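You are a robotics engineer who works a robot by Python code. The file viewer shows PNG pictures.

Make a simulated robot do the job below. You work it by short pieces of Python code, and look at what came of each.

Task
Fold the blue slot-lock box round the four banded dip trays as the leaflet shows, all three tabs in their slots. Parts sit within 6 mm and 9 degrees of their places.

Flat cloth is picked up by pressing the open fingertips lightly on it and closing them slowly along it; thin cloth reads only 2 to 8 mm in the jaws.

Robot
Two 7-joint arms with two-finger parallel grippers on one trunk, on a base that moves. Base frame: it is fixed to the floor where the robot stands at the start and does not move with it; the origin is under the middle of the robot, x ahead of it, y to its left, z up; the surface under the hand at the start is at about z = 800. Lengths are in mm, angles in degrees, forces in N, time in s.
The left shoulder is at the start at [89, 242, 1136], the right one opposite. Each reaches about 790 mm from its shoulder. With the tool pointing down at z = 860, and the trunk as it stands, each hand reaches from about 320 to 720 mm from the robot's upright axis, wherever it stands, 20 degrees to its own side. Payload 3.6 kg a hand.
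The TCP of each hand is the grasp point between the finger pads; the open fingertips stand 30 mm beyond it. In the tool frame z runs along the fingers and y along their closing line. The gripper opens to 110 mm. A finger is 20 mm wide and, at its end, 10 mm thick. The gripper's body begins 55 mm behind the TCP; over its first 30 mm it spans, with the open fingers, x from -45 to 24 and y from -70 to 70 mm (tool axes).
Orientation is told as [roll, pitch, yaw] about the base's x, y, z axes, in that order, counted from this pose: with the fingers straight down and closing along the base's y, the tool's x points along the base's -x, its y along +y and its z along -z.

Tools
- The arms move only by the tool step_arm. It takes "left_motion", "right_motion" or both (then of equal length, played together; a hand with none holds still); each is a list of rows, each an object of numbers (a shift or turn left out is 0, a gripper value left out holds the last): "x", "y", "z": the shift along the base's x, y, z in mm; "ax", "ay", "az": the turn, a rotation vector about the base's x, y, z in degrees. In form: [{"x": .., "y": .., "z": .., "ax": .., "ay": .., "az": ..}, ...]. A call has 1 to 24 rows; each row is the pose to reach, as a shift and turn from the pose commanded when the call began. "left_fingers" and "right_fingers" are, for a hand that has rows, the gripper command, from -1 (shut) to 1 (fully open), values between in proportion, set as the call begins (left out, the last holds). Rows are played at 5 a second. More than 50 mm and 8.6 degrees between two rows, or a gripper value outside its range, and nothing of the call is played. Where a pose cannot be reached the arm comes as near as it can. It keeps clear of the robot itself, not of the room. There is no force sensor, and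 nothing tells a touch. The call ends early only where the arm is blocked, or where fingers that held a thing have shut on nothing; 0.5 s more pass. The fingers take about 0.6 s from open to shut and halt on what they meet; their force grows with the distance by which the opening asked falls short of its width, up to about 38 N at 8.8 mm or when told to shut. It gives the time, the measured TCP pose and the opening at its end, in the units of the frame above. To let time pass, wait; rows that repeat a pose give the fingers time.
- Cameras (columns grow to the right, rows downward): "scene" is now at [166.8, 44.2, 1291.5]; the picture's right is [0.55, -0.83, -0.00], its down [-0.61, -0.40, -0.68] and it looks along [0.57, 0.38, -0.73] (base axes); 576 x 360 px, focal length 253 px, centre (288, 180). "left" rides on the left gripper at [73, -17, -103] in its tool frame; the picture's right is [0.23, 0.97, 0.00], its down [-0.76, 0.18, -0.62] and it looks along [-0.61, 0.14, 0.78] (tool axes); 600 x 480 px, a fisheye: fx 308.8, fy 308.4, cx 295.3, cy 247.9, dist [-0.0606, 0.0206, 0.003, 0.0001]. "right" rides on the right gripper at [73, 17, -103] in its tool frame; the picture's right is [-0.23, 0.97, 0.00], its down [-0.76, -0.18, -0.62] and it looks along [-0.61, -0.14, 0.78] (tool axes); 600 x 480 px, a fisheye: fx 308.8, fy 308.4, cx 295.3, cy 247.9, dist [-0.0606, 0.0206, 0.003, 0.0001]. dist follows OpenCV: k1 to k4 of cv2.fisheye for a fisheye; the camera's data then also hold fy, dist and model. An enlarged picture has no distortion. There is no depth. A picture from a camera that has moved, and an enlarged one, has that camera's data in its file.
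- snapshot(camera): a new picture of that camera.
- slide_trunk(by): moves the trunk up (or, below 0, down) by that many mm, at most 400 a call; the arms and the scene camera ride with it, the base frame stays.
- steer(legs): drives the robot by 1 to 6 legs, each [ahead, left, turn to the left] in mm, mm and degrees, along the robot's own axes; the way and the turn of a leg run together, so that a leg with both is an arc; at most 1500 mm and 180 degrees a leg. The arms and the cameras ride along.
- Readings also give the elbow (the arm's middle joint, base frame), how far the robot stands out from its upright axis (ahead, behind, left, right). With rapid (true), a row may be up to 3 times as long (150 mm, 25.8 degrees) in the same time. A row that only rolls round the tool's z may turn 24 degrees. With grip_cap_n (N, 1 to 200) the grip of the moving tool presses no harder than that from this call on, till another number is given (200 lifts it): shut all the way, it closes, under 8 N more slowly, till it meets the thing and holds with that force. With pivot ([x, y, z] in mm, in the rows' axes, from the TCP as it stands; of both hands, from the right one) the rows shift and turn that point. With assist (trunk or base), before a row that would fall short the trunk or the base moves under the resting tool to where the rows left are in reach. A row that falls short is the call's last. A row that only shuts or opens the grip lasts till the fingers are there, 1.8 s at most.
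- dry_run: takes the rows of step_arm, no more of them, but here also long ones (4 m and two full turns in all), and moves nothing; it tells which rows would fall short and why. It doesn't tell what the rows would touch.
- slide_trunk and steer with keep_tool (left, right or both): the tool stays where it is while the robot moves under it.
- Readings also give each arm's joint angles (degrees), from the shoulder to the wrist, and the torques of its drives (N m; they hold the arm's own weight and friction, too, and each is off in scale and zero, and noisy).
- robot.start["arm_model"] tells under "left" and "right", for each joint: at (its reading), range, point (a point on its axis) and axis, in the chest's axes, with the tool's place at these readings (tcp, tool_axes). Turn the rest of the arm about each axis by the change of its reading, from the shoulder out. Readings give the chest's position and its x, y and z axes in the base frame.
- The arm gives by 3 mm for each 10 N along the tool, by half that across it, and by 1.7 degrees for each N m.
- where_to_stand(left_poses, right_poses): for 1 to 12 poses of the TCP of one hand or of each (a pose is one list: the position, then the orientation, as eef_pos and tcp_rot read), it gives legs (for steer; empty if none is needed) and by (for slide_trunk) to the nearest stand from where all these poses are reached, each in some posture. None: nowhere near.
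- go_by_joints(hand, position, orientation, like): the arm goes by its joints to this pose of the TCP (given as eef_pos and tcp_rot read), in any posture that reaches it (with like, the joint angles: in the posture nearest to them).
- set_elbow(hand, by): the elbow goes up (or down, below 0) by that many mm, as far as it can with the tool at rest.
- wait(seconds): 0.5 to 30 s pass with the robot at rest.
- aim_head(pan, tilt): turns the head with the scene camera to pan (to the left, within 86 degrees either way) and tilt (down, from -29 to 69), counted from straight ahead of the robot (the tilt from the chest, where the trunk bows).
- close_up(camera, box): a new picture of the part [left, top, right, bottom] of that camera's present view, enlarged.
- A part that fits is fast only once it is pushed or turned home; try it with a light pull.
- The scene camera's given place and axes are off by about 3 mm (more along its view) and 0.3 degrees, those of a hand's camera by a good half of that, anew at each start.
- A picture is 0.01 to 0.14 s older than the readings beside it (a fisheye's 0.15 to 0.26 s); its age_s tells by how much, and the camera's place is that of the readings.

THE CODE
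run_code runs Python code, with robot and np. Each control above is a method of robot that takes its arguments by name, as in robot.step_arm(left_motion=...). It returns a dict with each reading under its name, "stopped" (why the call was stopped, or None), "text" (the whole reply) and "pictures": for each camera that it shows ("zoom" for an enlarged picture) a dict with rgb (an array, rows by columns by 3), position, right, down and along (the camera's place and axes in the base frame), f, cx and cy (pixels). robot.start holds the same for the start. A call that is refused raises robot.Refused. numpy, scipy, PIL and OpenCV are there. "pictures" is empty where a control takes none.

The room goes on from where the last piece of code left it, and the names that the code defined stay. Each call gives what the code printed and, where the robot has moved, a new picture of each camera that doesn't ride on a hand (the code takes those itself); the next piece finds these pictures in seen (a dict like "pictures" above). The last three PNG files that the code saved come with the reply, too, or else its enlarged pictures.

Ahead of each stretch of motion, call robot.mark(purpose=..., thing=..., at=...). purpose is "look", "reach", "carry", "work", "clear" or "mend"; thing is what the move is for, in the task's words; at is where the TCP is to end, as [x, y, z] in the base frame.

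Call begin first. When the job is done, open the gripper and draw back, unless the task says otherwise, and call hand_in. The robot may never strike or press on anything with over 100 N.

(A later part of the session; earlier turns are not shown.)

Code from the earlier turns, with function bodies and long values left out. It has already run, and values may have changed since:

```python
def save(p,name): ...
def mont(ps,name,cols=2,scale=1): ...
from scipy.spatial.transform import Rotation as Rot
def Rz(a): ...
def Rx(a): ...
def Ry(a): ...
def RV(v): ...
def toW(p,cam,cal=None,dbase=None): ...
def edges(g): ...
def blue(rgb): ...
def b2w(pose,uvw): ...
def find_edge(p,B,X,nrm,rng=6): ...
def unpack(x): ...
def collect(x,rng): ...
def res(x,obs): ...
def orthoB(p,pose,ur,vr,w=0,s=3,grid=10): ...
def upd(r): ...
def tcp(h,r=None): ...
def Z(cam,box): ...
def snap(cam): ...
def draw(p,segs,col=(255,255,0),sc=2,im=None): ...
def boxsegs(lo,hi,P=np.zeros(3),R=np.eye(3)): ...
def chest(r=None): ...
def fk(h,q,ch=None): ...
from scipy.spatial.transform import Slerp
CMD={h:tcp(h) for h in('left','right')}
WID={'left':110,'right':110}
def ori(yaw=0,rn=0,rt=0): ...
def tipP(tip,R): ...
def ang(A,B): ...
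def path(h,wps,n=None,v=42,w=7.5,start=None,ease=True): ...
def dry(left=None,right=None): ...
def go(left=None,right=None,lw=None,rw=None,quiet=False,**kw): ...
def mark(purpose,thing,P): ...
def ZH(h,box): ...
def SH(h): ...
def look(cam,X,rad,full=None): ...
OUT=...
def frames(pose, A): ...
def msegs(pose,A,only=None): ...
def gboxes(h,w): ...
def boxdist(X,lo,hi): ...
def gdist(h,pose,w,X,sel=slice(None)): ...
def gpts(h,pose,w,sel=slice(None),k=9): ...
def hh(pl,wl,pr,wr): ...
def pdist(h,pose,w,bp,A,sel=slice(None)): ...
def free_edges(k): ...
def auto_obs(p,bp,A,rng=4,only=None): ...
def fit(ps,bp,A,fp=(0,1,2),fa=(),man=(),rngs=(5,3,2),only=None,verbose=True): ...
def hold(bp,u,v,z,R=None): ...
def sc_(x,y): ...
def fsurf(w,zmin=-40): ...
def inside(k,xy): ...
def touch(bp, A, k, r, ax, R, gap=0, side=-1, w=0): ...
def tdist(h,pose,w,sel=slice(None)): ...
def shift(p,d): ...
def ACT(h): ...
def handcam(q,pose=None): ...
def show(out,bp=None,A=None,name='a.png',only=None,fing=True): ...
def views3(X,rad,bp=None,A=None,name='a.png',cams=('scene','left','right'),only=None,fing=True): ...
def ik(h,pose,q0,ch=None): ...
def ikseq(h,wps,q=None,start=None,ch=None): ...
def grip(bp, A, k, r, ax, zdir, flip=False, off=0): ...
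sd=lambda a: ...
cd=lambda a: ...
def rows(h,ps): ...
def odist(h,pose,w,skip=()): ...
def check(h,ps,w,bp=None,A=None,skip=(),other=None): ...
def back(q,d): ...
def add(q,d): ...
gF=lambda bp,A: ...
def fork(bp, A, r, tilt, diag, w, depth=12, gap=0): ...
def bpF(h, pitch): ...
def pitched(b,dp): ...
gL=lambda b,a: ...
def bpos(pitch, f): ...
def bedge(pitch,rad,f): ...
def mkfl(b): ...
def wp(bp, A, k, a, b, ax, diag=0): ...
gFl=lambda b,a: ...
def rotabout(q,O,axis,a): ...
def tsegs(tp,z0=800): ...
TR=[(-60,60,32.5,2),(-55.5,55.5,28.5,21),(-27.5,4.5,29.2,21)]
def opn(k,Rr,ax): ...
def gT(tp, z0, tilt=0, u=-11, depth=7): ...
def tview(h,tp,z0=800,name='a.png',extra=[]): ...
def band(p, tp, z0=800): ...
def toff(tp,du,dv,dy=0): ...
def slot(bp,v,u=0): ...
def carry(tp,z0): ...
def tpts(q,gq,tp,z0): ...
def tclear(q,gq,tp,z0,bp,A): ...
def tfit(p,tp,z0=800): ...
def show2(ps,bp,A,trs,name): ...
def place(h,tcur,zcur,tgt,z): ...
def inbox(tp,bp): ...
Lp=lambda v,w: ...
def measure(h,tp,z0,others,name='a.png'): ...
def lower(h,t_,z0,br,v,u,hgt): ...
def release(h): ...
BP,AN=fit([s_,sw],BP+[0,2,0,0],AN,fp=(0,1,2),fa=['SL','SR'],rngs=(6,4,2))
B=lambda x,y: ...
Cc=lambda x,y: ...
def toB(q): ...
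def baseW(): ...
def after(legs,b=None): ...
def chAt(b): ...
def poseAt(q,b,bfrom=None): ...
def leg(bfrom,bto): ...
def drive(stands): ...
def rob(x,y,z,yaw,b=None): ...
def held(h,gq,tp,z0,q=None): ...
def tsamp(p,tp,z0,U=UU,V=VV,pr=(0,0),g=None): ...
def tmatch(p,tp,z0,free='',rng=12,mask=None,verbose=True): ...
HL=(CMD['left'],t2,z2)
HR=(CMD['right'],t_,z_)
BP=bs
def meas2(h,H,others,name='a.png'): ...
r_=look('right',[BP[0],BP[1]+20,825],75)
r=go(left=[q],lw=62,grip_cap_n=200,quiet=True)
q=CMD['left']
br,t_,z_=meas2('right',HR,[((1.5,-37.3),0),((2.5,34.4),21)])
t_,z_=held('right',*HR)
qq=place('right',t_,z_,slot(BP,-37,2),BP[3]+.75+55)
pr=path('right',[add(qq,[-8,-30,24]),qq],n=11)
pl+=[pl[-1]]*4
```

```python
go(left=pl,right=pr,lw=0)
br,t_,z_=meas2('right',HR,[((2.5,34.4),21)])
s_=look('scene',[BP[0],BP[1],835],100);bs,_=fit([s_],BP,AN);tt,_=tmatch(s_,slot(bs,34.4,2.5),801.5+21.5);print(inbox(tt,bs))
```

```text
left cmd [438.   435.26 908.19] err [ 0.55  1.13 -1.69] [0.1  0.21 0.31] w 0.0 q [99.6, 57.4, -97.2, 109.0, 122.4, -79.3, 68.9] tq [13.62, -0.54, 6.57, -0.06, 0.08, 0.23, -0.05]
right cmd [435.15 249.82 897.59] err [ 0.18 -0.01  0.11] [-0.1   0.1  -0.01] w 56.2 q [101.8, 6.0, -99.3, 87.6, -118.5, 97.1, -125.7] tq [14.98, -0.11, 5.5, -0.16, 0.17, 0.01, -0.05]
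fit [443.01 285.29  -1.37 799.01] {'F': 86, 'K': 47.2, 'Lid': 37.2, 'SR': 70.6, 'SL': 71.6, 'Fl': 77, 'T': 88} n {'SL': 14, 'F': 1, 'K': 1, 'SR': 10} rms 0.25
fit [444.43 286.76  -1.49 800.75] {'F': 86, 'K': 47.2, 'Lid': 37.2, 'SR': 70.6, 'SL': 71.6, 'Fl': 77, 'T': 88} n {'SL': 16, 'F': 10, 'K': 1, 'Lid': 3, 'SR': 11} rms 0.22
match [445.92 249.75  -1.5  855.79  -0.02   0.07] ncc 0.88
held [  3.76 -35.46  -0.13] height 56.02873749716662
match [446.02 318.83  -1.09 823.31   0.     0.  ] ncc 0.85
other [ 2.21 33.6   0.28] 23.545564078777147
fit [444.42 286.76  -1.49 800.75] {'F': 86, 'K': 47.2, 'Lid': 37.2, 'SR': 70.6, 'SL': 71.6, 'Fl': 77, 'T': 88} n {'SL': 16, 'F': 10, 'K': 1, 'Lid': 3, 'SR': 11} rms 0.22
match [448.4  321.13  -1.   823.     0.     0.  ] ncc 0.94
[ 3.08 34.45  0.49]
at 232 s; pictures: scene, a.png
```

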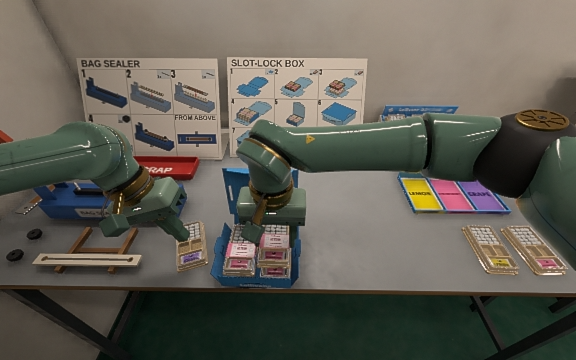

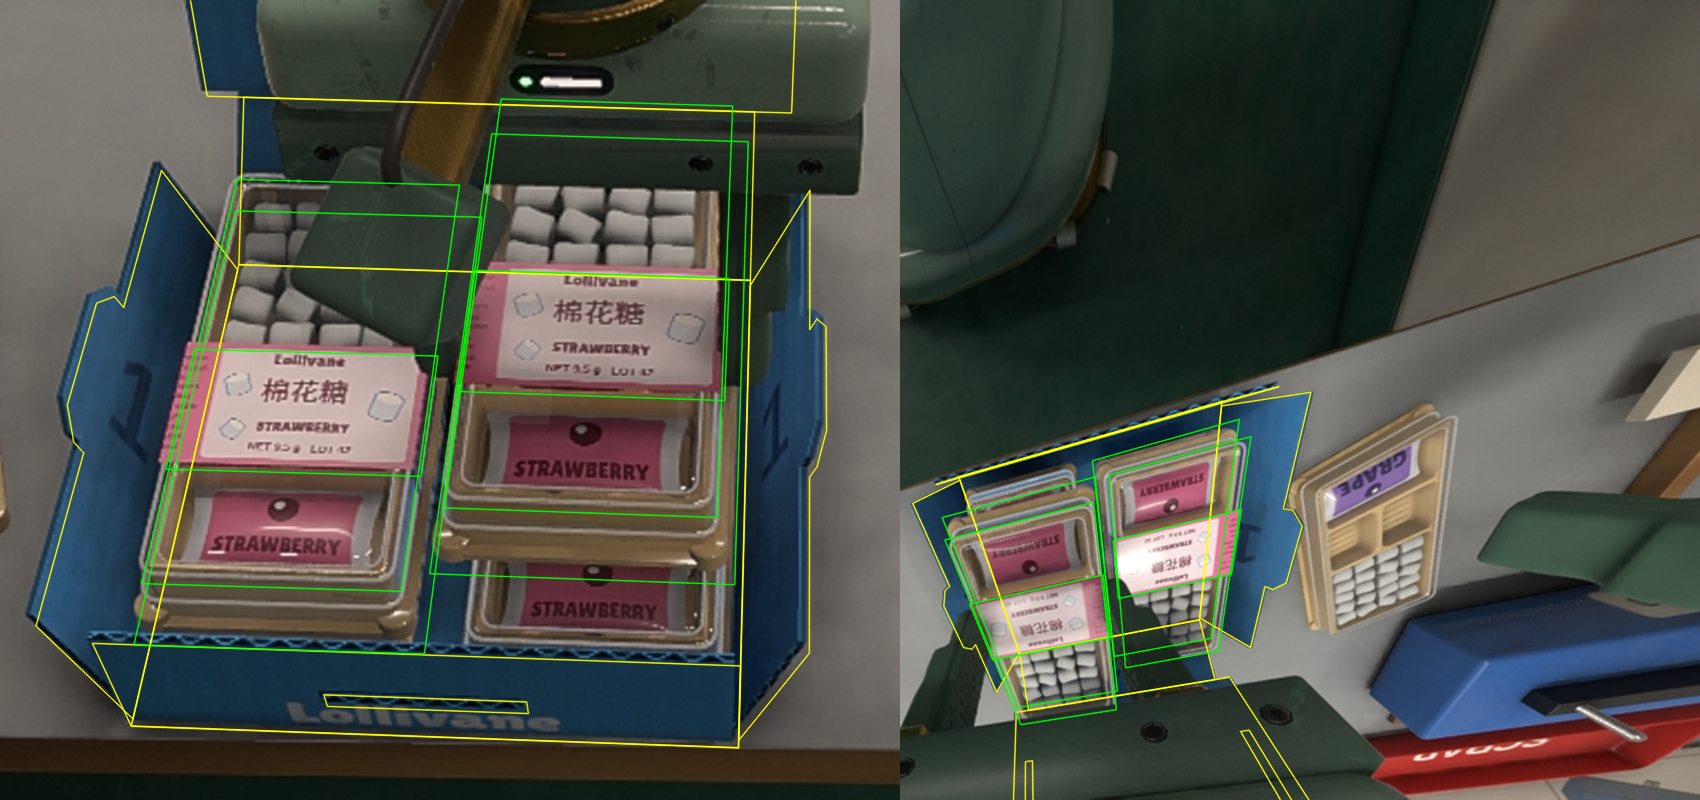

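```python
q=place('right',t_,z_,np.r_[slot(br,-36.8,1.5)[:2],-1.5],z_-33.3)
go(right=path('right',[add(q,[0,0,24]),q],v=10,w=3))
br,t_,z_=meas2('right',HR,[((2.5,34.4),21)])
```

```text
right cmd [432.85 248.53 864.29] err [-0.98  0.49  1.01] [-0.2   0.11 -0.11] w 56.2 q [97.7, 6.0, -100.3, 87.3, -121.6, 94.9, -124.4] tq [14.8, -1.18, 5.5, 0.13, 0.07, -0.15, 0.05]
fit [443.2  286.47  -1.54 797.03] {'F': 86, 'K': 47.2, 'Lid': 37.2, 'SR': 70.6, 'SL': 71.6, 'Fl': 77, 'T': 88} n {'SL': 11, 'F': 4, 'SR': 7} rms 0.26
fit [444.37 286.82  -1.53 800.75] {'F': 86, 'K': 47.2, 'Lid': 37.2, 'SR': 70.6, 'SL': 71.6, 'Fl': 77, 'T': 88} n {'SL': 16, 'F': 11, 'K': 1, 'Lid': 3, 'SR': 9} rms 0.24
match [443.52 248.5   -1.4  822.69   0.46   0.2 ] ncc 0.88
held [  1.34 -37.95   0.14] height 24.90512225730663
match [446.12 319.68  -1.25 821.19   0.     0.  ] ncc 0.85
other [ 2.03 33.27  0.29] 23.406957528543444
at 233 s; pictures: scene, a.png
```

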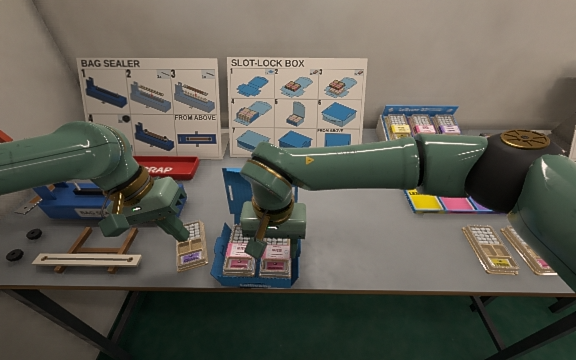

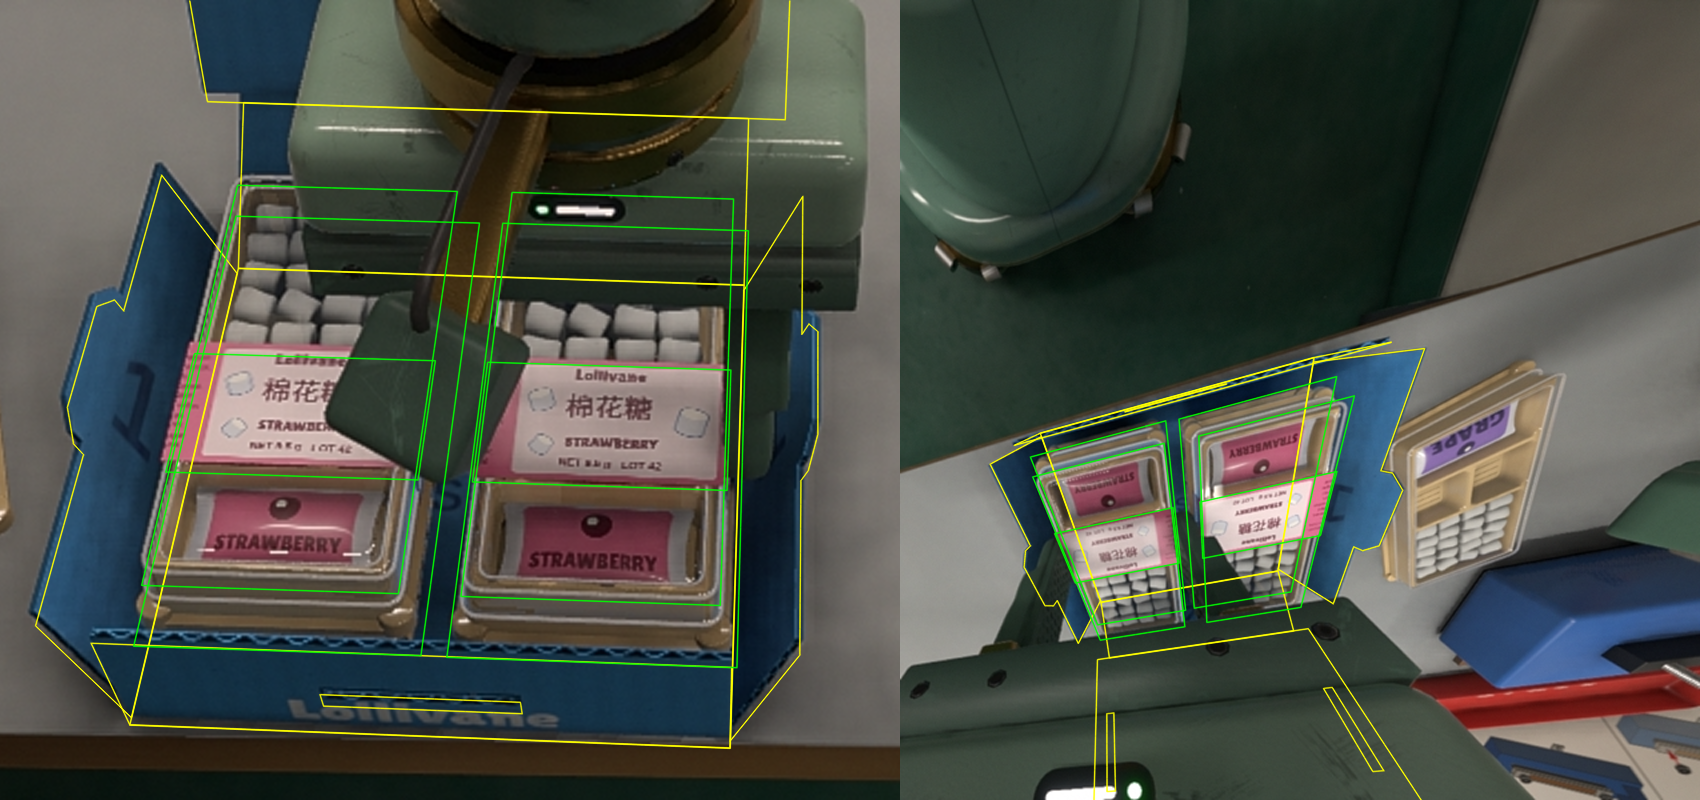

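```python
q=add(CMD['right'],[0,.6,-1.3]);mark('clear','banded dip tray',q[0]+[0,0,45])
r=go(right=[q],rw=54,quiet=True);print(r['right_gripper_width'])
r=go(right=[q],rw=61,grip_cap_n=200,quiet=True);print(r['right_gripper_width'])
go(right=[add(q,[0,0,6]),add(q,[0,0,20]),add(q,[0,-2,42])],quiet=True)
br,_,_=meas2('right',None,[((2.5,34.4),21.5),((1.5,-37),21.5)])
s_=look('scene',[BP[0],BP[1],835],100);bs,_=fit([s_],BP,AN,fa=('SL','SR'))
for v in(34.4,-37): tt,_=tmatch(s_,slot(bs,v,2.5),801.5+21.5);print(inbox(tt,bs))
```

```text
56.2
61.3
fit [443.85 285.51  -1.28 800.9 ] {'F': 86, 'K': 47.2, 'Lid': 37.2, 'SR': 70.6, 'SL': 71.6, 'Fl': 77, 'T': 88} n {'SL': 13, 'K': 2, 'SR': 10} rms 0.18
fit [444.02 285.68  -1.36 800.75] {'F': 86, 'K': 47.2, 'Lid': 37.2, 'SR': 70.6, 'SL': 71.6, 'Fl': 77, 'T': 88} n {'SL': 15, 'F': 11, 'K': 1, 'Lid': 3, 'SR': 9} rms 0.23
match [447.36 326.45  -2.54 825.03   0.     0.  ] ncc 0.98
other [ 2.59 41.   -1.27] 23.37717755392839
match [441.51 257.19  -2.04 830.24   0.     0.  ] ncc 0.55
other [ -1.71 -28.37  -0.76] 28.59461913145219
fit [444.   285.58  -1.35 800.75] {'F': 86, 'K': 47.2, 'Lid': 37.2, 'SR': 70.7, 'SL': 71.4, 'Fl': 77, 'T': 88} n {'SL': 15, 'F': 11, 'K': 1, 'Lid': 3, 'SR': 9} rms 0.24
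match [448.61 327.53  -2.53 823.     0.     0.  ] ncc 0.96
[ 3.62 42.04 -1.18]
match [444.65 249.1   -1.45 823.     0.     0.  ] ncc 0.96
[  1.51 -36.46  -0.1 ]
at 236 s; pictures: scene, a.png
```

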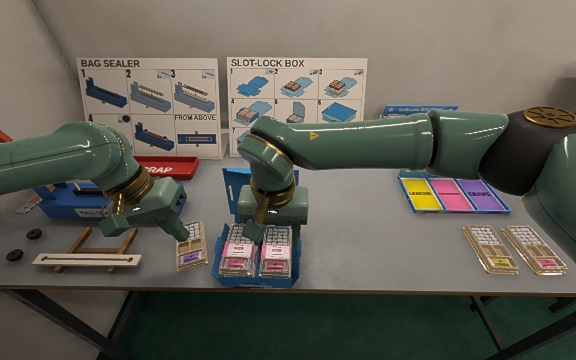

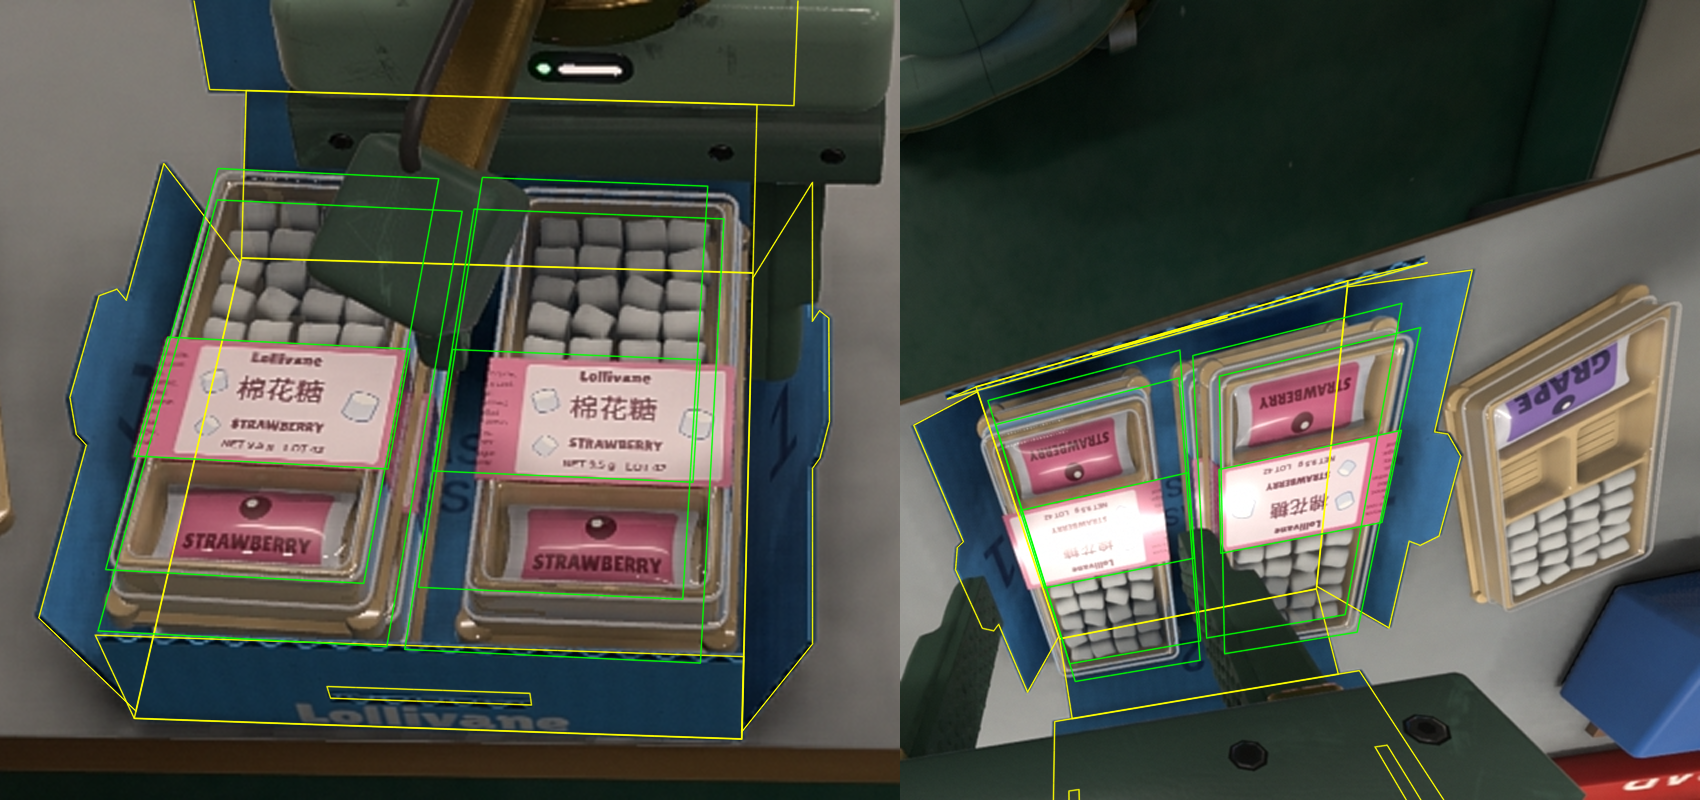

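```python
BP=bs; print(TR); print(OUT)
l_=look('left',b2w(BP,[20,50,20]),70);save(l_,'a.png')
a=look('scene',[880,215,985],45);b=look('scene',[880,95,985],45);mont([a,b],'b.png',scale=1.5)
```

```text
[(-60, 60, 32.5, 2), (-55.5, 55.5, 28.5, 21), (-27.5, 4.5, 29.2, 21)]
{'SL': [(0, -62.3), (44.3, -62.3), (44.3, -20), (49, -20), (55, -14), (55, 14), (49, 20), (44.3, 20), (44.3, 62.3), (0, 62.3)], 'F': [(0, -69.5), (44.8, -69.5), (44.8, 69.5), (0, 69.5)], 'K': [(0, -69.5), (45.4, -69.5), (45.4, 69.5), (0, 69.5)], 'Lid': [(0, -79.5), (132, -79.5), (132, 79.5), (0, 79.5)], 'Fl': [(0, -69), (15.6, -65), (25.8, -30), (25.8, 30), (15.6, 65), (0, 69)], 'T': [(0, -20), (4.5, -20), (9, -16.5), (9, 16.5), (4.5, 20), (0, 20)], 'B': [(-64.0, -69.5), (64.0, -69.5), (64.0, 69.5), (-64.0, 69.5)], 'SR': [(0, -62.3), (44.3, -62.3), (44.3, -20), (49, -20), (55, -14), (55, 14), (49, 20), (44.3, 20), (44.3, 62.3), (0, 62.3)]}
at 236 s; pictures: a.png, b.png
```

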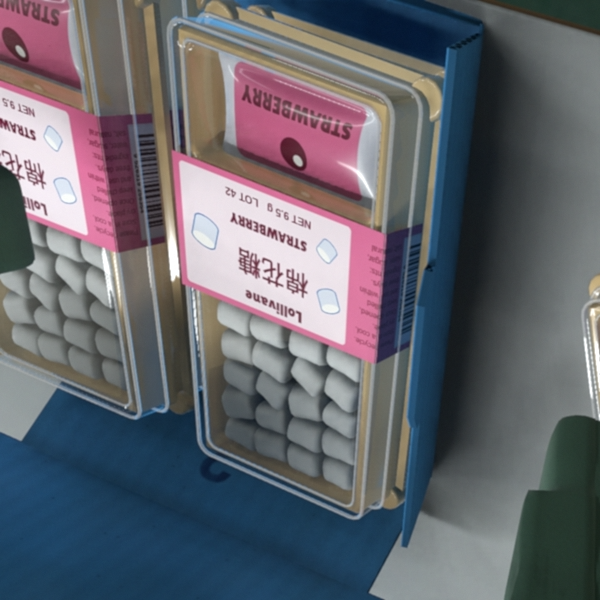

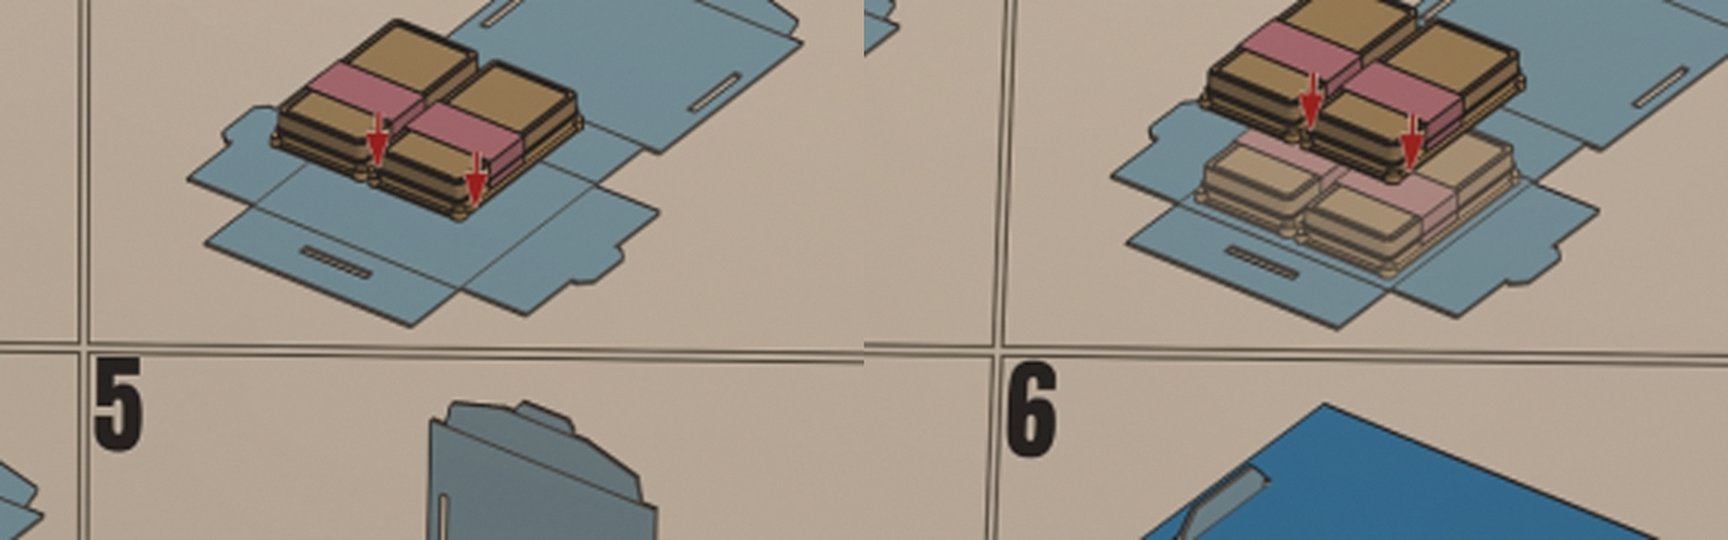

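```python
def tcloud(tp,z0):
    X=[]
    for hu,hv,zs in((59,32,(0,3)),(56,29,(6,10,14,18,21))):
        for z in zs:
            c=np.array([[-hu,-hv,z],[hu,-hv,z],[hu,hv,z],[-hu,hv,z]]);X+=[np.linspace(a,b,30) for a,b in zip(c,np.roll(c,-1,0))]
    X.append(np.array([[u,v,21] for u in range(-50,51,7) for v in range(-24,25,7)]))
    return np.concatenate(X)@Rz(tp[2]).T+[tp[0],tp[1],z0]
TOPL=tcloud(toff(slot(BP,42,3.6),0,0,-1.2),823);RST=np.r_[tcloud(slot(BP,-36.5,1.5),823),tcloud(slot(BP,-37,1.5),801.5)];BOTL=tcloud(slot(BP,36.8,4.8),801.5)
def poke(h,Rr,w,uvw):
    bx=gboxes(h,w)[:2];cs=[np.array([[x,y,30] for x in(lo[0],hi[0]) for y in(lo[1],hi[1])])@Rr.T for lo,hi in bx]
    c=np.concatenate(cs) if w==0 else max(cs,key=lambda a:a[:,0].mean());ub=c@Rz(BP[2])[:,0];k=c[ub<ub.min()+1.5].mean(0)
    return (b2w(BP,uvw)-k,Rr)
res=[]
for h in('left',):
  for w in(0,110):
    for yaw in ((-150,-120,-90,-60,-30,0,30,60,85,-180) if w==0 else (-110,-90,-70,-55,60,85)):
      for rn in(0,-15,-30,-45,-55):
        for rt in(-10,0,8,15):
            Rr=Rz(BP[2])@ori(yaw,rn,rt);q=poke(h,Rr,w,[57,38,18]);q0=add(q,[6,0,0])
            d=pdist(h,q,w,BP,AN);d0=pdist(h,q0,w,BP,AN);dd={k:min(d[k],d0[k]) for k in d}
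            tl=gdist(h,q,w,TOPL-[9,0,0]);sc=min(min(v for k,v in dd.items() if k!='K'),gdist(h,q,w,RST))
            if tl>1 and sc>0: res.append((round(sc,1),h,w,yaw,rn,rt,'K',d['K'],d0['K'],'top',round(tl,1),min((k for k in dd if k!='K'),key=dd.get),odist(h,q,w),tdist(h,q,w)))
for a in sorted(res,reverse=True)[:25]: print(a)
```

```text
(13.7, 'left', 110, 60, -15, -10, 'K', 3.2, -0.8, 'top', np.float64(1.7), 'Lid', ('grape', 10), -9.2)
(8.4, 'left', 110, 60, 0, -10, 'K', 5.6, 2.0, 'top', np.float64(1.7), 'SL', ('grape', 6), 0.7)
(8.1, 'left', 110, 60, -30, 0, 'K', 0.2, -2.7, 'top', np.float64(3.4), 'Lid', ('grape', 2), -10.0)
(6.9, 'left', 110, 60, -15, 0, 'K', 1.3, -1.1, 'top', np.float64(3.4), 'Lid', ('grape', 5), -1.3)
(6.1, 'left', 110, -70, -45, 0, 'K', 8.3, 4.2, 'top', np.float64(2.6), 'Lid', ('grape', 27), 16.3)
(4.0, 'left', 110, -110, -30, 8, 'K', 0.3, -2.4, 'top', np.float64(4.1), 'SL', ('grape', 13), 1.6)
(3.3, 'left', 110, -110, -45, 8, 'K', -0.7, -4.3, 'top', np.float64(4.2), 'B', ('grape', -10), -9.9)
(3.0, 'left', 110, -70, -55, 0, 'K', 8.1, 3.8, 'top', np.float64(3.2), 'SL', ('grape', 4), 15.9)
(2.2, 'left', 110, 60, -45, 0, 'K', -1.0, -3.7, 'top', np.float64(3.3), 'SL', ('grape', -13), -10.0)
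(2.0, 'left', 110, 60, -30, 8, 'K', -0.7, -3.0, 'top', np.float64(4.1), 'Lid', ('grape', -3), -8.6)
(2.0, 'left', 110, 60, -45, 8, 'K', -1.2, -4.4, 'top', np.float64(4.2), 'Lid', ('grape', -13), -9.9)
(1.7, 'left', 110, 60, -55, 8, 'K', -2.6, -4.3, 'top', np.float64(4.3), 'Lid', ('grape', -13), -9.7)
(1.4, 'left', 110, -110, -55, 8, 'K', -2.4, -5.2, 'top', np.float64(4.3), 'B', ('grape', -12), -9.9)
(1.0, 'left', 110, -55, -55, 0, 'K', 7.5, 3.1, 'top', np.float64(3.2), 'SL', ('grape', 22), 14.1)
(np.float64(0.9), 'left', 110, -70, -30, 0, 'K', 8.7, 4.5, 'top', np.float64(3.4), 'Lid', ('grape', 60), 17.0)
(0.6, 'left', 110, -110, -30, 0, 'K', 0.5, -1.3, 'top', np.float64(3.4), 'B', ('grape', 18), -10.0)
(0.6, 'left', 110, -110, -30, -10, 'K', 2.2, -0.9, 'top', np.float64(1.0), 'B', ('grape', 23), -9.9)
(0.2, 'left', 0, -60, -55, 0, 'K', -0.8, -3.2, 'top', np.float64(1.3), 'Lid', ('grape', -11), 10.6)
at 236 s; pictures: none, as the robot has not moved
```

```python
res=[];h='left'
for w in(80,95,110):
    for yaw in(-80,-70,-60,-50):
      for rn in(-35,-40,-45,-50):
        for rt in(-5,0,4):
            Rr=Rz(BP[2])@ori(yaw,rn,rt);q=poke(h,Rr,w,[57,38,17]);q0=add(q,[9,0,0])
            d=pdist(h,q,w,BP,AN);d0=pdist(h,q0,w,BP,AN);dd={k:min(d[k],d0[k]) for k in d}
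            tl=gdist(h,q,w,TOPL-[9,0,0]);sc=min(min(v for k,v in dd.items() if k!='K'),gdist(h,q,w,RST));o2=min(gdist(h,q,w,TOPL,slice(1,2)),gdist(h,q,w,TOPL,slice(3,9)))
            if tl>1 and sc>0: res.append((round(sc,1),w,yaw,rn,rt,'K',d['K'],d0['K'],'top',round(float(tl),1),round(float(o2),1),'SL',dd['SL'],'Lid',dd['Lid'],odist(h,q,w)))
for a in sorted(res,reverse=True)[:22]: print(a)
```

```text
(4.9, 110, -70, -50, -5, 'K', 8.0, 1.4, 'top', 1.9, 2.5, 'SL', 4.9, 'Lid', 10.1, ('grape', 10))
(np.float64(4.2), 110, -70, -45, -5, 'K', 8.1, 1.5, 'top', 1.9, 2.7, 'SL', 9.0, 'Lid', 10.7, ('grape', 21))
(3.4, 110, -70, -40, 0, 'K', 7.9, 1.3, 'top', 2.1, 2.6, 'SL', 14.6, 'Lid', 3.4, ('grape', 38))
(3.3, 110, -60, -40, -5, 'K', 8.0, 1.3, 'top', 2.4, 19.7, 'SL', 10.5, 'Lid', 3.3, ('grape', 41))
(3.3, 110, -70, -35, 0, 'K', 8.0, 1.3, 'top', 2.6, 3.1, 'SL', 18.5, 'Lid', 3.3, ('grape', 49))
(3.1, 110, -70, -45, 0, 'K', 7.7, 1.3, 'top', 1.8, 2.4, 'SL', 10.5, 'Lid', 3.1, ('grape', 26))
(2.9, 110, -60, -45, -5, 'K', 7.8, 1.2, 'top', 2.3, 19.4, 'SL', 6.5, 'Lid', 2.9, ('grape', 31))
(2.9, 95, -60, -45, -5, 'K', 7.8, 1.2, 'top', 2.3, 11.7, 'SL', 6.5, 'Lid', 2.9, ('grape', 28))
(2.6, 110, -70, -50, 0, 'K', 7.6, 1.3, 'top', 2.6, 2.8, 'SL', 6.4, 'Lid', 2.6, ('grape', 14))
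(np.float64(2.3), 110, -60, -35, -5, 'K', 8.0, 1.5, 'top', 2.4, 20.2, 'SL', 14.6, 'Lid', 3.1, ('grape', 51))
(2.2, 110, -60, -50, -5, 'K', 7.5, 1.1, 'top', 2.0, 19.4, 'SL', 2.6, 'Lid', 2.2, ('grape', 21))
(2.2, 95, -60, -50, -5, 'K', 7.5, 1.1, 'top', 2.0, 11.7, 'SL', 2.6, 'Lid', 2.2, ('grape', 18))
(np.float64(1.4), 95, -60, -40, -5, 'K', 8.0, 1.3, 'top', 2.4, 11.9, 'SL', 10.5, 'Lid', 3.3, ('grape', 39))
(0.9, 80, -60, -40, -5, 'K', 8.0, 1.3, 'top', 2.4, 4.5, 'SL', 10.5, 'Lid', 0.9, ('grape', 37))
(0.9, 80, -60, -50, -5, 'K', 7.5, 1.1, 'top', 2.0, 4.4, 'SL', 2.6, 'Lid', 0.9, ('grape', 15))
(0.3, 80, -60, -45, -5, 'K', 7.8, 1.2, 'top', 2.3, 4.4, 'SL', 6.5, 'Lid', 0.3, ('grape', 26))
(0.2, 110, -50, -50, -5, 'K', 6.5, -0.1, 'top', 1.9, 35.0, 'SL', 0.2, 'Lid', 2.4, ('grape', 36))
(0.2, 95, -50, -50, -5, 'K', 6.5, -0.1, 'top', 1.9, 25.2, 'SL', 0.2, 'Lid', 2.4, ('grape', 31))
(0.2, 80, -50, -50, -5, 'K', 6.5, -0.1, 'top', 1.9, 15.4, 'SL', 0.2, 'Lid', 2.4, ('grape', 26))
at 236 s; pictures: none, as the robot has not moved
```

```python
RN=Rz(BP[2])@ori(-65,-42,-5);qN=poke('left',RN,110,[66,38,17.5]);hov=add(qN,[0,14,40])
mid=(0.5*(CMD['left'][0]+hov[0])+[-6,6,8],Slerp([0,1],Rot.from_matrix([CMD['left'][1],RN]))(.62).as_matrix())
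pl=path('left',[mid,hov],n=14)
prw=tipP(b2w(BP,[0,-118,76]),ori(BP[2],rn=20));pr=path('right',[prw],n=6)
WID['right']=20;check('left',pl+path('left',[qN],start=hov,n=4),110,BP,AN,other=pr);print([round(float(gdist('left',a,110,TOPL)),1) for a in pl+path('left',[qN],start=hov,n=4)])
print(dry(left=pl+[qN],right=pr+[pr[-1]]*9));ikseq('left',[('m',mid),('h',hov),('q',qN)]);
```

```text
0 [438. 423. 881.] tab 57.5 ('grape', 32) [('SL', 46.4), ('F', 72.2), ('Fl', 72.6)] hh 81
1 [439. 419. 882.] tab 57.2 ('grape', 31) [('SL', 48.8), ('F', 70.6), ('Fl', 78.0)] hh 100
2 [440. 414. 883.] tab 57.0 ('grape', 31) [('SL', 51.2), ('F', 69.0), ('Fl', 83.6)] hh 120
3 [441. 407. 884.] tab 56.9 ('grape', 31) [('SL', 53.6), ('F', 67.4), ('Fl', 87.7)] hh 139
4 [443. 400. 885.] tab 57.0 ('grape', 31) [('SL', 56.0), ('F', 65.9), ('Fl', 89.5)] hh 153
5 [444. 392. 885.] tab 57.4 ('grape', 31) [('SL', 58.4), ('F', 64.6), ('Fl', 89.0)] hh 154
6 [445. 384. 886.] tab 58.0 ('grape', 32) [('SL', 55.1), ('F', 63.2), ('Lid', 81.4)] hh 149
7 [447. 375. 887.] tab 58.8 ('grape', 33) [('SL', 47.1), ('F', 61.8), ('Lid', 69.5)] hh 143
8 [449. 366. 887.] tab 59.7 ('grape', 35) [('SL', 38.9), ('Lid', 56.1), ('F', 60.2)] hh 138
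9 [452. 354. 885.] tab 59.5 ('grape', 42) [('SL', 29.2), ('Lid', 41.8), ('K', 57.2)] hh 130
10 [455. 341. 883.] tab 58.6 ('grape', 54) [('SL', 18.7), ('Lid', 29.3), ('K', 45.7)] hh 121
11 [460. 327. 880.] tab 57.4 ('grape', 68) [('SL', 15.6), ('Lid', 22.0), ('Fl', 33.8)] hh 110
12 [463. 316. 878.] tab 56.4 ('grape', 76) [('Lid', 13.6), ('Fl', 22.9), ('SL', 25.6)] hh 102
13 [465. 310. 877.] tab 56.0 ('grape', 73) [('Lid', 10.8), ('Fl', 18.4), ('K', 29.0)] hh 98
14 [465. 308. 869.] tab 47.7 ('grape', 64) [('Lid', 9.8), ('Fl', 21.7), ('K', 23.4)] hh 94
15 [465. 302. 854.] tab 32.6 ('grape', 49) [('Lid', 8.2), ('K', 13.1), ('SL', 21.0)] hh 89
16 [465. 298. 842.] tab 21.3 ('grape', 38) [('K', 5.6), ('Lid', 7.2), ('SL', 16.4)] hh 87
17 [465. 296. 837.] tab 16.0 ('grape', 33) [('K', 1.7), ('Lid', 6.7), ('SL', 14.3)] hh 87
[57.9, 58.8, 59.4, 59.6, 59.7, 59.8, 59.1, 58.5, 48.9, 38.0, 26.4, 15.4, 15.1, 15.4, 8.5, 5.0, 3.1, 2.5]
every row is in reach
m [ 89.  58. -87. 112. 116. -66.  26.] err 0.0 elbow [ 233.  706. 1096.] wrist [ 426.  493. 1070.]
h [ 81.  49. -81. 105. 117. -60.  -3.] err 0.0 elbow [ 260.  675. 1062.] wrist [ 449.  457. 1040.]
q [ 77.  46. -82. 102. 112. -56.  -5.] err 0.0 elbow [ 264.  662. 1041.] wrist [ 449.  443. 1000.]
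at 236 s; pictures: scene
```

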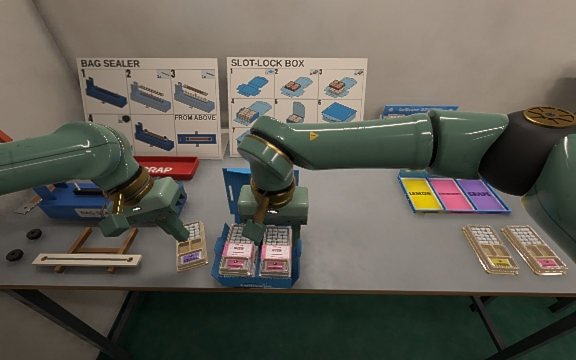

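```python
mark('mend','banded dip trays',qN[0])
go(left=pl,right=pr,lw=110,rw=0)
def fseg(h): return sum([boxsegs(lo,hi,*CMD[h]) for lo,hi in gboxes(h,WID[h])[:2]],[])
s_=look('scene',[BP[0]+15,BP[1],845],110);r_=look('right',b2w(BP,[20,10,30]),100);l_=look('left',b2w(BP,[30,50,30]),100)
br,_=fit([r_],BP,AN,fp=(0,1,2,3),rngs=(6,4,2.5,1.5));bl,_=fit([l_],BP,AN,fp=(0,1,2,3),rngs=(6,4,2.5,1.5))
mont([draw(s_,msegs(BP,AN)+fseg('left'),sc=2)],'a.png',cols=1);mont([draw(l_,msegs(bl,AN)+fseg('left'),sc=1.4),draw(r_,msegs(br,AN)+fseg('left'),sc=1.4)],'b.png')
```

```text
left cmd [462.68 330.48 899.12] err [ 0.94  0.33 -1.32] [0.25 0.03 0.26] w 110.2 q [80.6, 48.9, -80.7, 104.7, 116.4, -60.5, -2.9] tq [14.77, 0.85, 7.0, 1.13, 0.18, 0.42, 0.0]
right cmd [441.22 157.36 904.94] err [0.69 0.66 1.56] [-0.39  0.05  0.07] w 0.0 q [93.7, 33.7, -89.8, 105.6, -114.3, 81.9, -130.7] tq [13.44, -0.53, 5.8, 0.15, 0.27, -0.42, -0.02]
fit [441.56 285.75  -0.93 801.16] {'F': 86, 'K': 47.2, 'Lid': 37.2, 'SR': 70.6, 'SL': 71.6, 'Fl': 77, 'T': 88} n {'SL': 8, 'F': 6, 'K': 3, 'Lid': 6, 'SR': 8} rms 0.27
fit [440.59 281.31  -1.77 799.63] {'F': 86, 'K': 47.2, 'Lid': 37.2, 'SR': 70.6, 'SL': 71.6, 'Fl': 77, 'T': 88} n {'SL': 7, 'F': 1, 'K': 3, 'Lid': 3, 'SR': 9} rms 0.35
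at 239 s; pictures: scene, a.png, b.png
```

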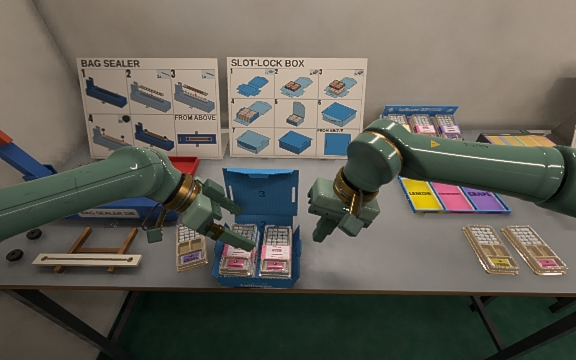

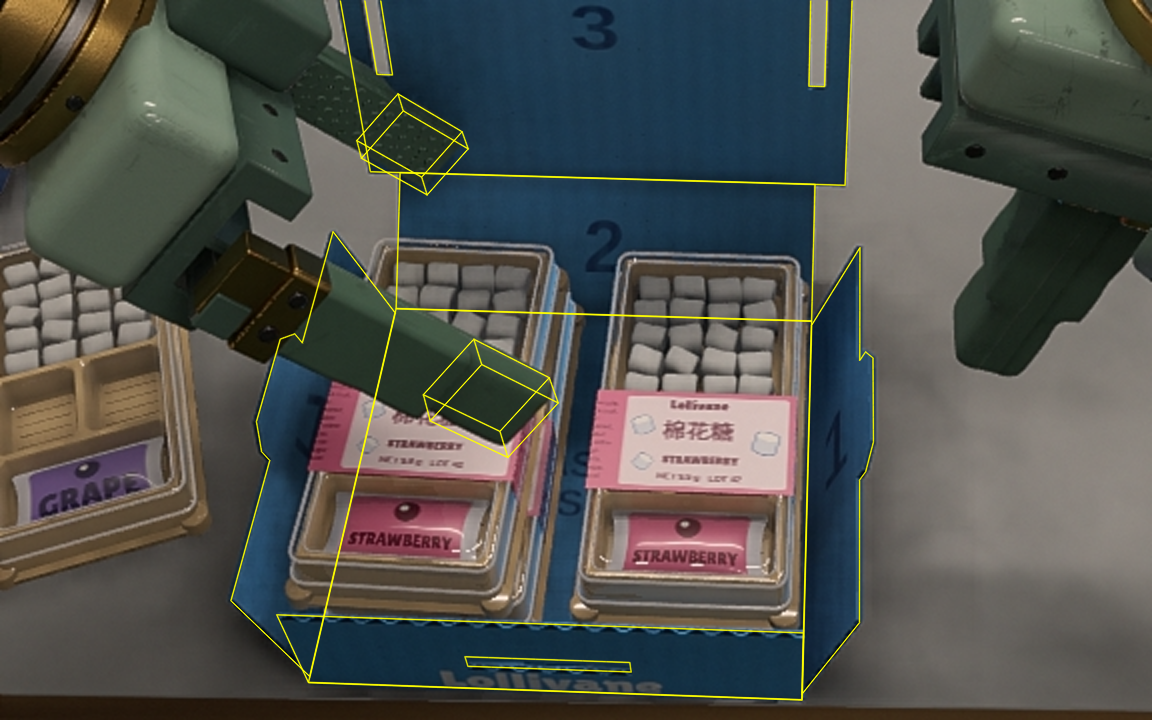

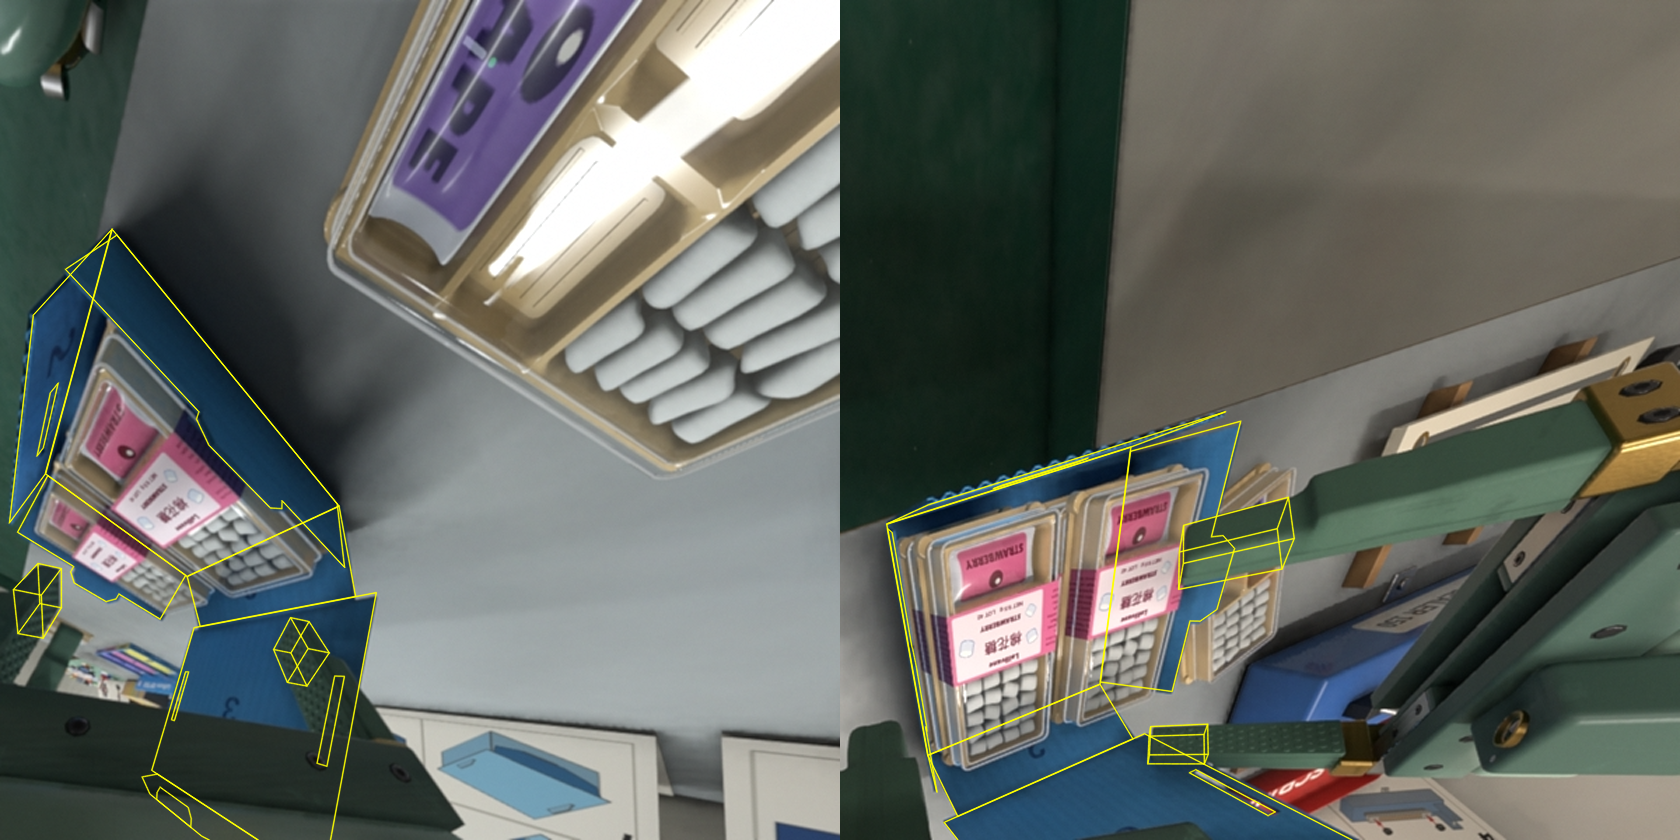

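```python
BL=np.array([441,283,-1.5,800.3])
q0=poke('left',RN,110,[65.5,38,18]);q1=poke('left',RN,110,[61.5,37,15]);q2=poke('left',RN,110,[57,37,14.5])
ra=look('right',b2w(br,[45,15,20]),45)
go(left=path('left',[add(q0,[0,6,18]),q0],v=14)+[q1,add(q2,[2,0,0]),q2])
s_=look('scene',[BP[0],BP[1],835],100);bs,_=fit([s_],BP,AN,fa=('SL','SR','K','Lid'))
rb=look('right',b2w(br,[45,15,20]),45);r_=look('right',b2w(BP,[20,10,30]),100);br,_=fit([r_],BP,AN,fp=(0,1,2,3),rngs=(6,4,2.5,1.5))
mont([draw(s_,msegs(bs,AN),sc=2)],'a.png',cols=1);mont([ra,rb,r_],'b.png',cols=3)
```

```text
left cmd [453.65 315.69 856.12] err [-0.65  0.93  0.08] [ 0.13  0.04 -0.  ] w 110.2 q [76.6, 46.7, -83.5, 103.8, 110.1, -54.6, -4.4] tq [13.95, 1.62, 6.87, 1.62, 0.2, 0.43, 0.01]
fit [443.86 285.55  -1.32 800.75] {'F': 86, 'K': 42.5, 'Lid': 6.1, 'SR': 70.8, 'SL': 71.6, 'Fl': 77, 'T': 88} n {'SL': 5, 'F': 12, 'K': 2, 'Lid': 3, 'SR': 16} rms 0.23
fit [441.66 278.09  -1.21 805.94] {'F': 86, 'K': 47.2, 'Lid': 37.2, 'SR': 70.6, 'SL': 71.6, 'Fl': 77, 'T': 88} n {'SL': 8, 'F': 9, 'Lid': 2} rms 0.33
at 241 s; pictures: scene, a.png, b.png
```

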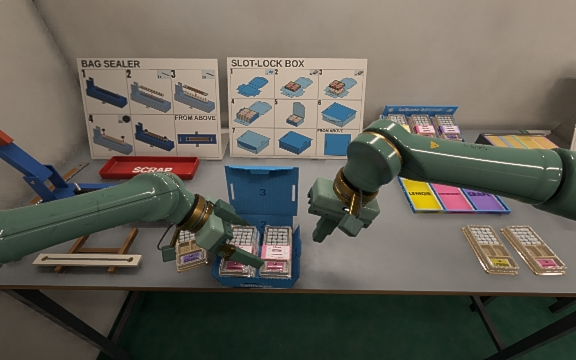

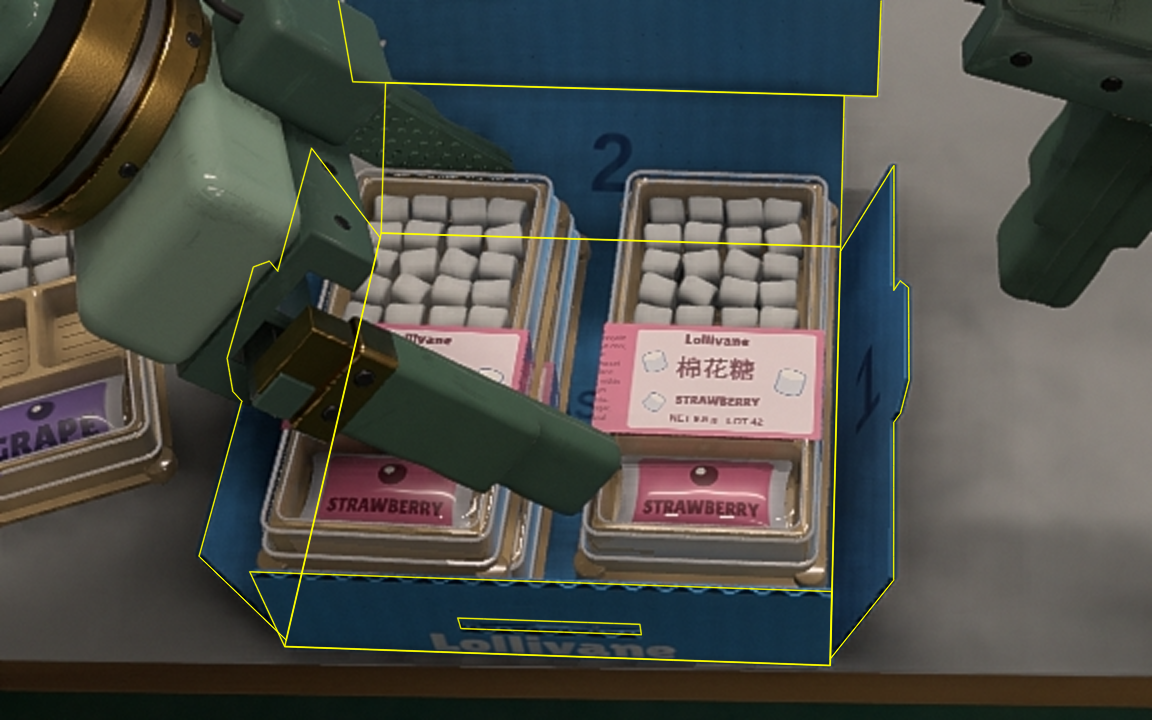

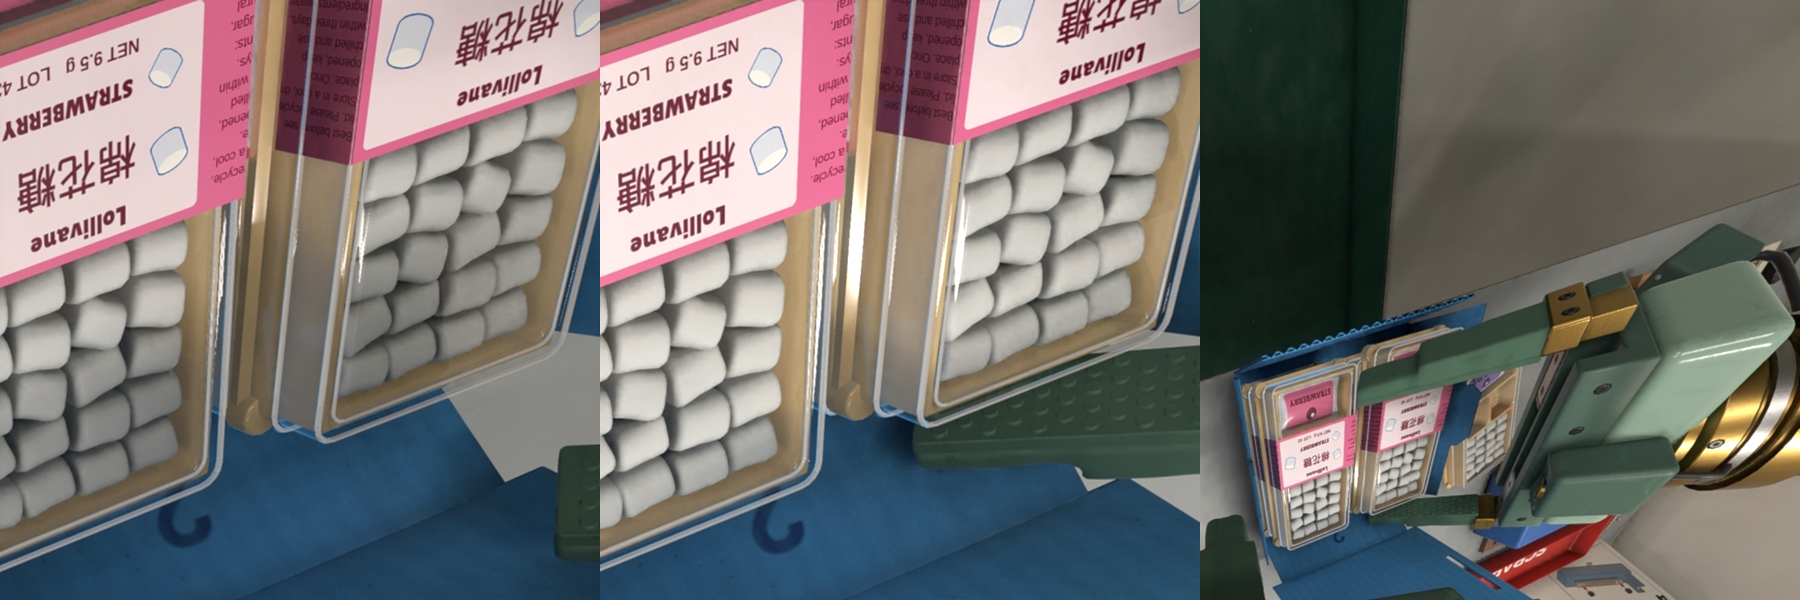

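```python
sw=look('scene',[BP[0]+30,BP[1],885],125);bs,As=fit([sw],BP,{**AN,'K':42.5},fa=('SL','SR','K','Lid'),rngs=(8,5,3,2))
g_=look('scene',b2w(BP,[45,8,15]),30)
def tsegs2(tp,z0):
    sg=[]
    for hu,hv,z in((58,31,2),(56.3,29.3,11),(55.3,28.2,21)):
        c=[b2w([*tp,z0],[a*hu,b*hv,z]) for a,b in((-1,-1),(1,-1),(1,1),(-1,1))];sg+=list(zip(c,c[1:]+c[:1]))
    return sg
l_=look('left',b2w(BL,[55,50,20]),35);l2_=look('left',b2w(BL,[10,50,30]),90);bl,_=fit([l2_],BL,As,fp=(0,1,2,3),rngs=(6,4,2.5,1.5))
mont([draw(g_,tsegs2(slot(bs,36.8,4.8),801.5),sc=1.6),draw(sw,msegs(bs,As),sc=1.6)],'a.png')
mont([l_,draw(l2_,msegs(bl,As)+fseg('left'),sc=1)],'b.png',scale=1.4)
```

```text
fit [443.69 285.72  -1.29 800.75] {'F': 86, 'K': 39.8, 'Lid': 39.1, 'SR': 70.6, 'SL': 71.8, 'Fl': 77, 'T': 88} n {'SL': 4, 'F': 11, 'K': 2, 'Lid': 19, 'SR': 14} rms 0.21
fit [439.55 282.45  -2.25 800.16] {'F': 86, 'K': 39.8, 'Lid': 39.1, 'SR': 70.6, 'SL': 71.8, 'Fl': 77, 'T': 88} n {'SL': 8, 'F': 3, 'K': 2, 'Lid': 3, 'SR': 5} rms 0.43
at 241 s; pictures: a.png, b.png
```

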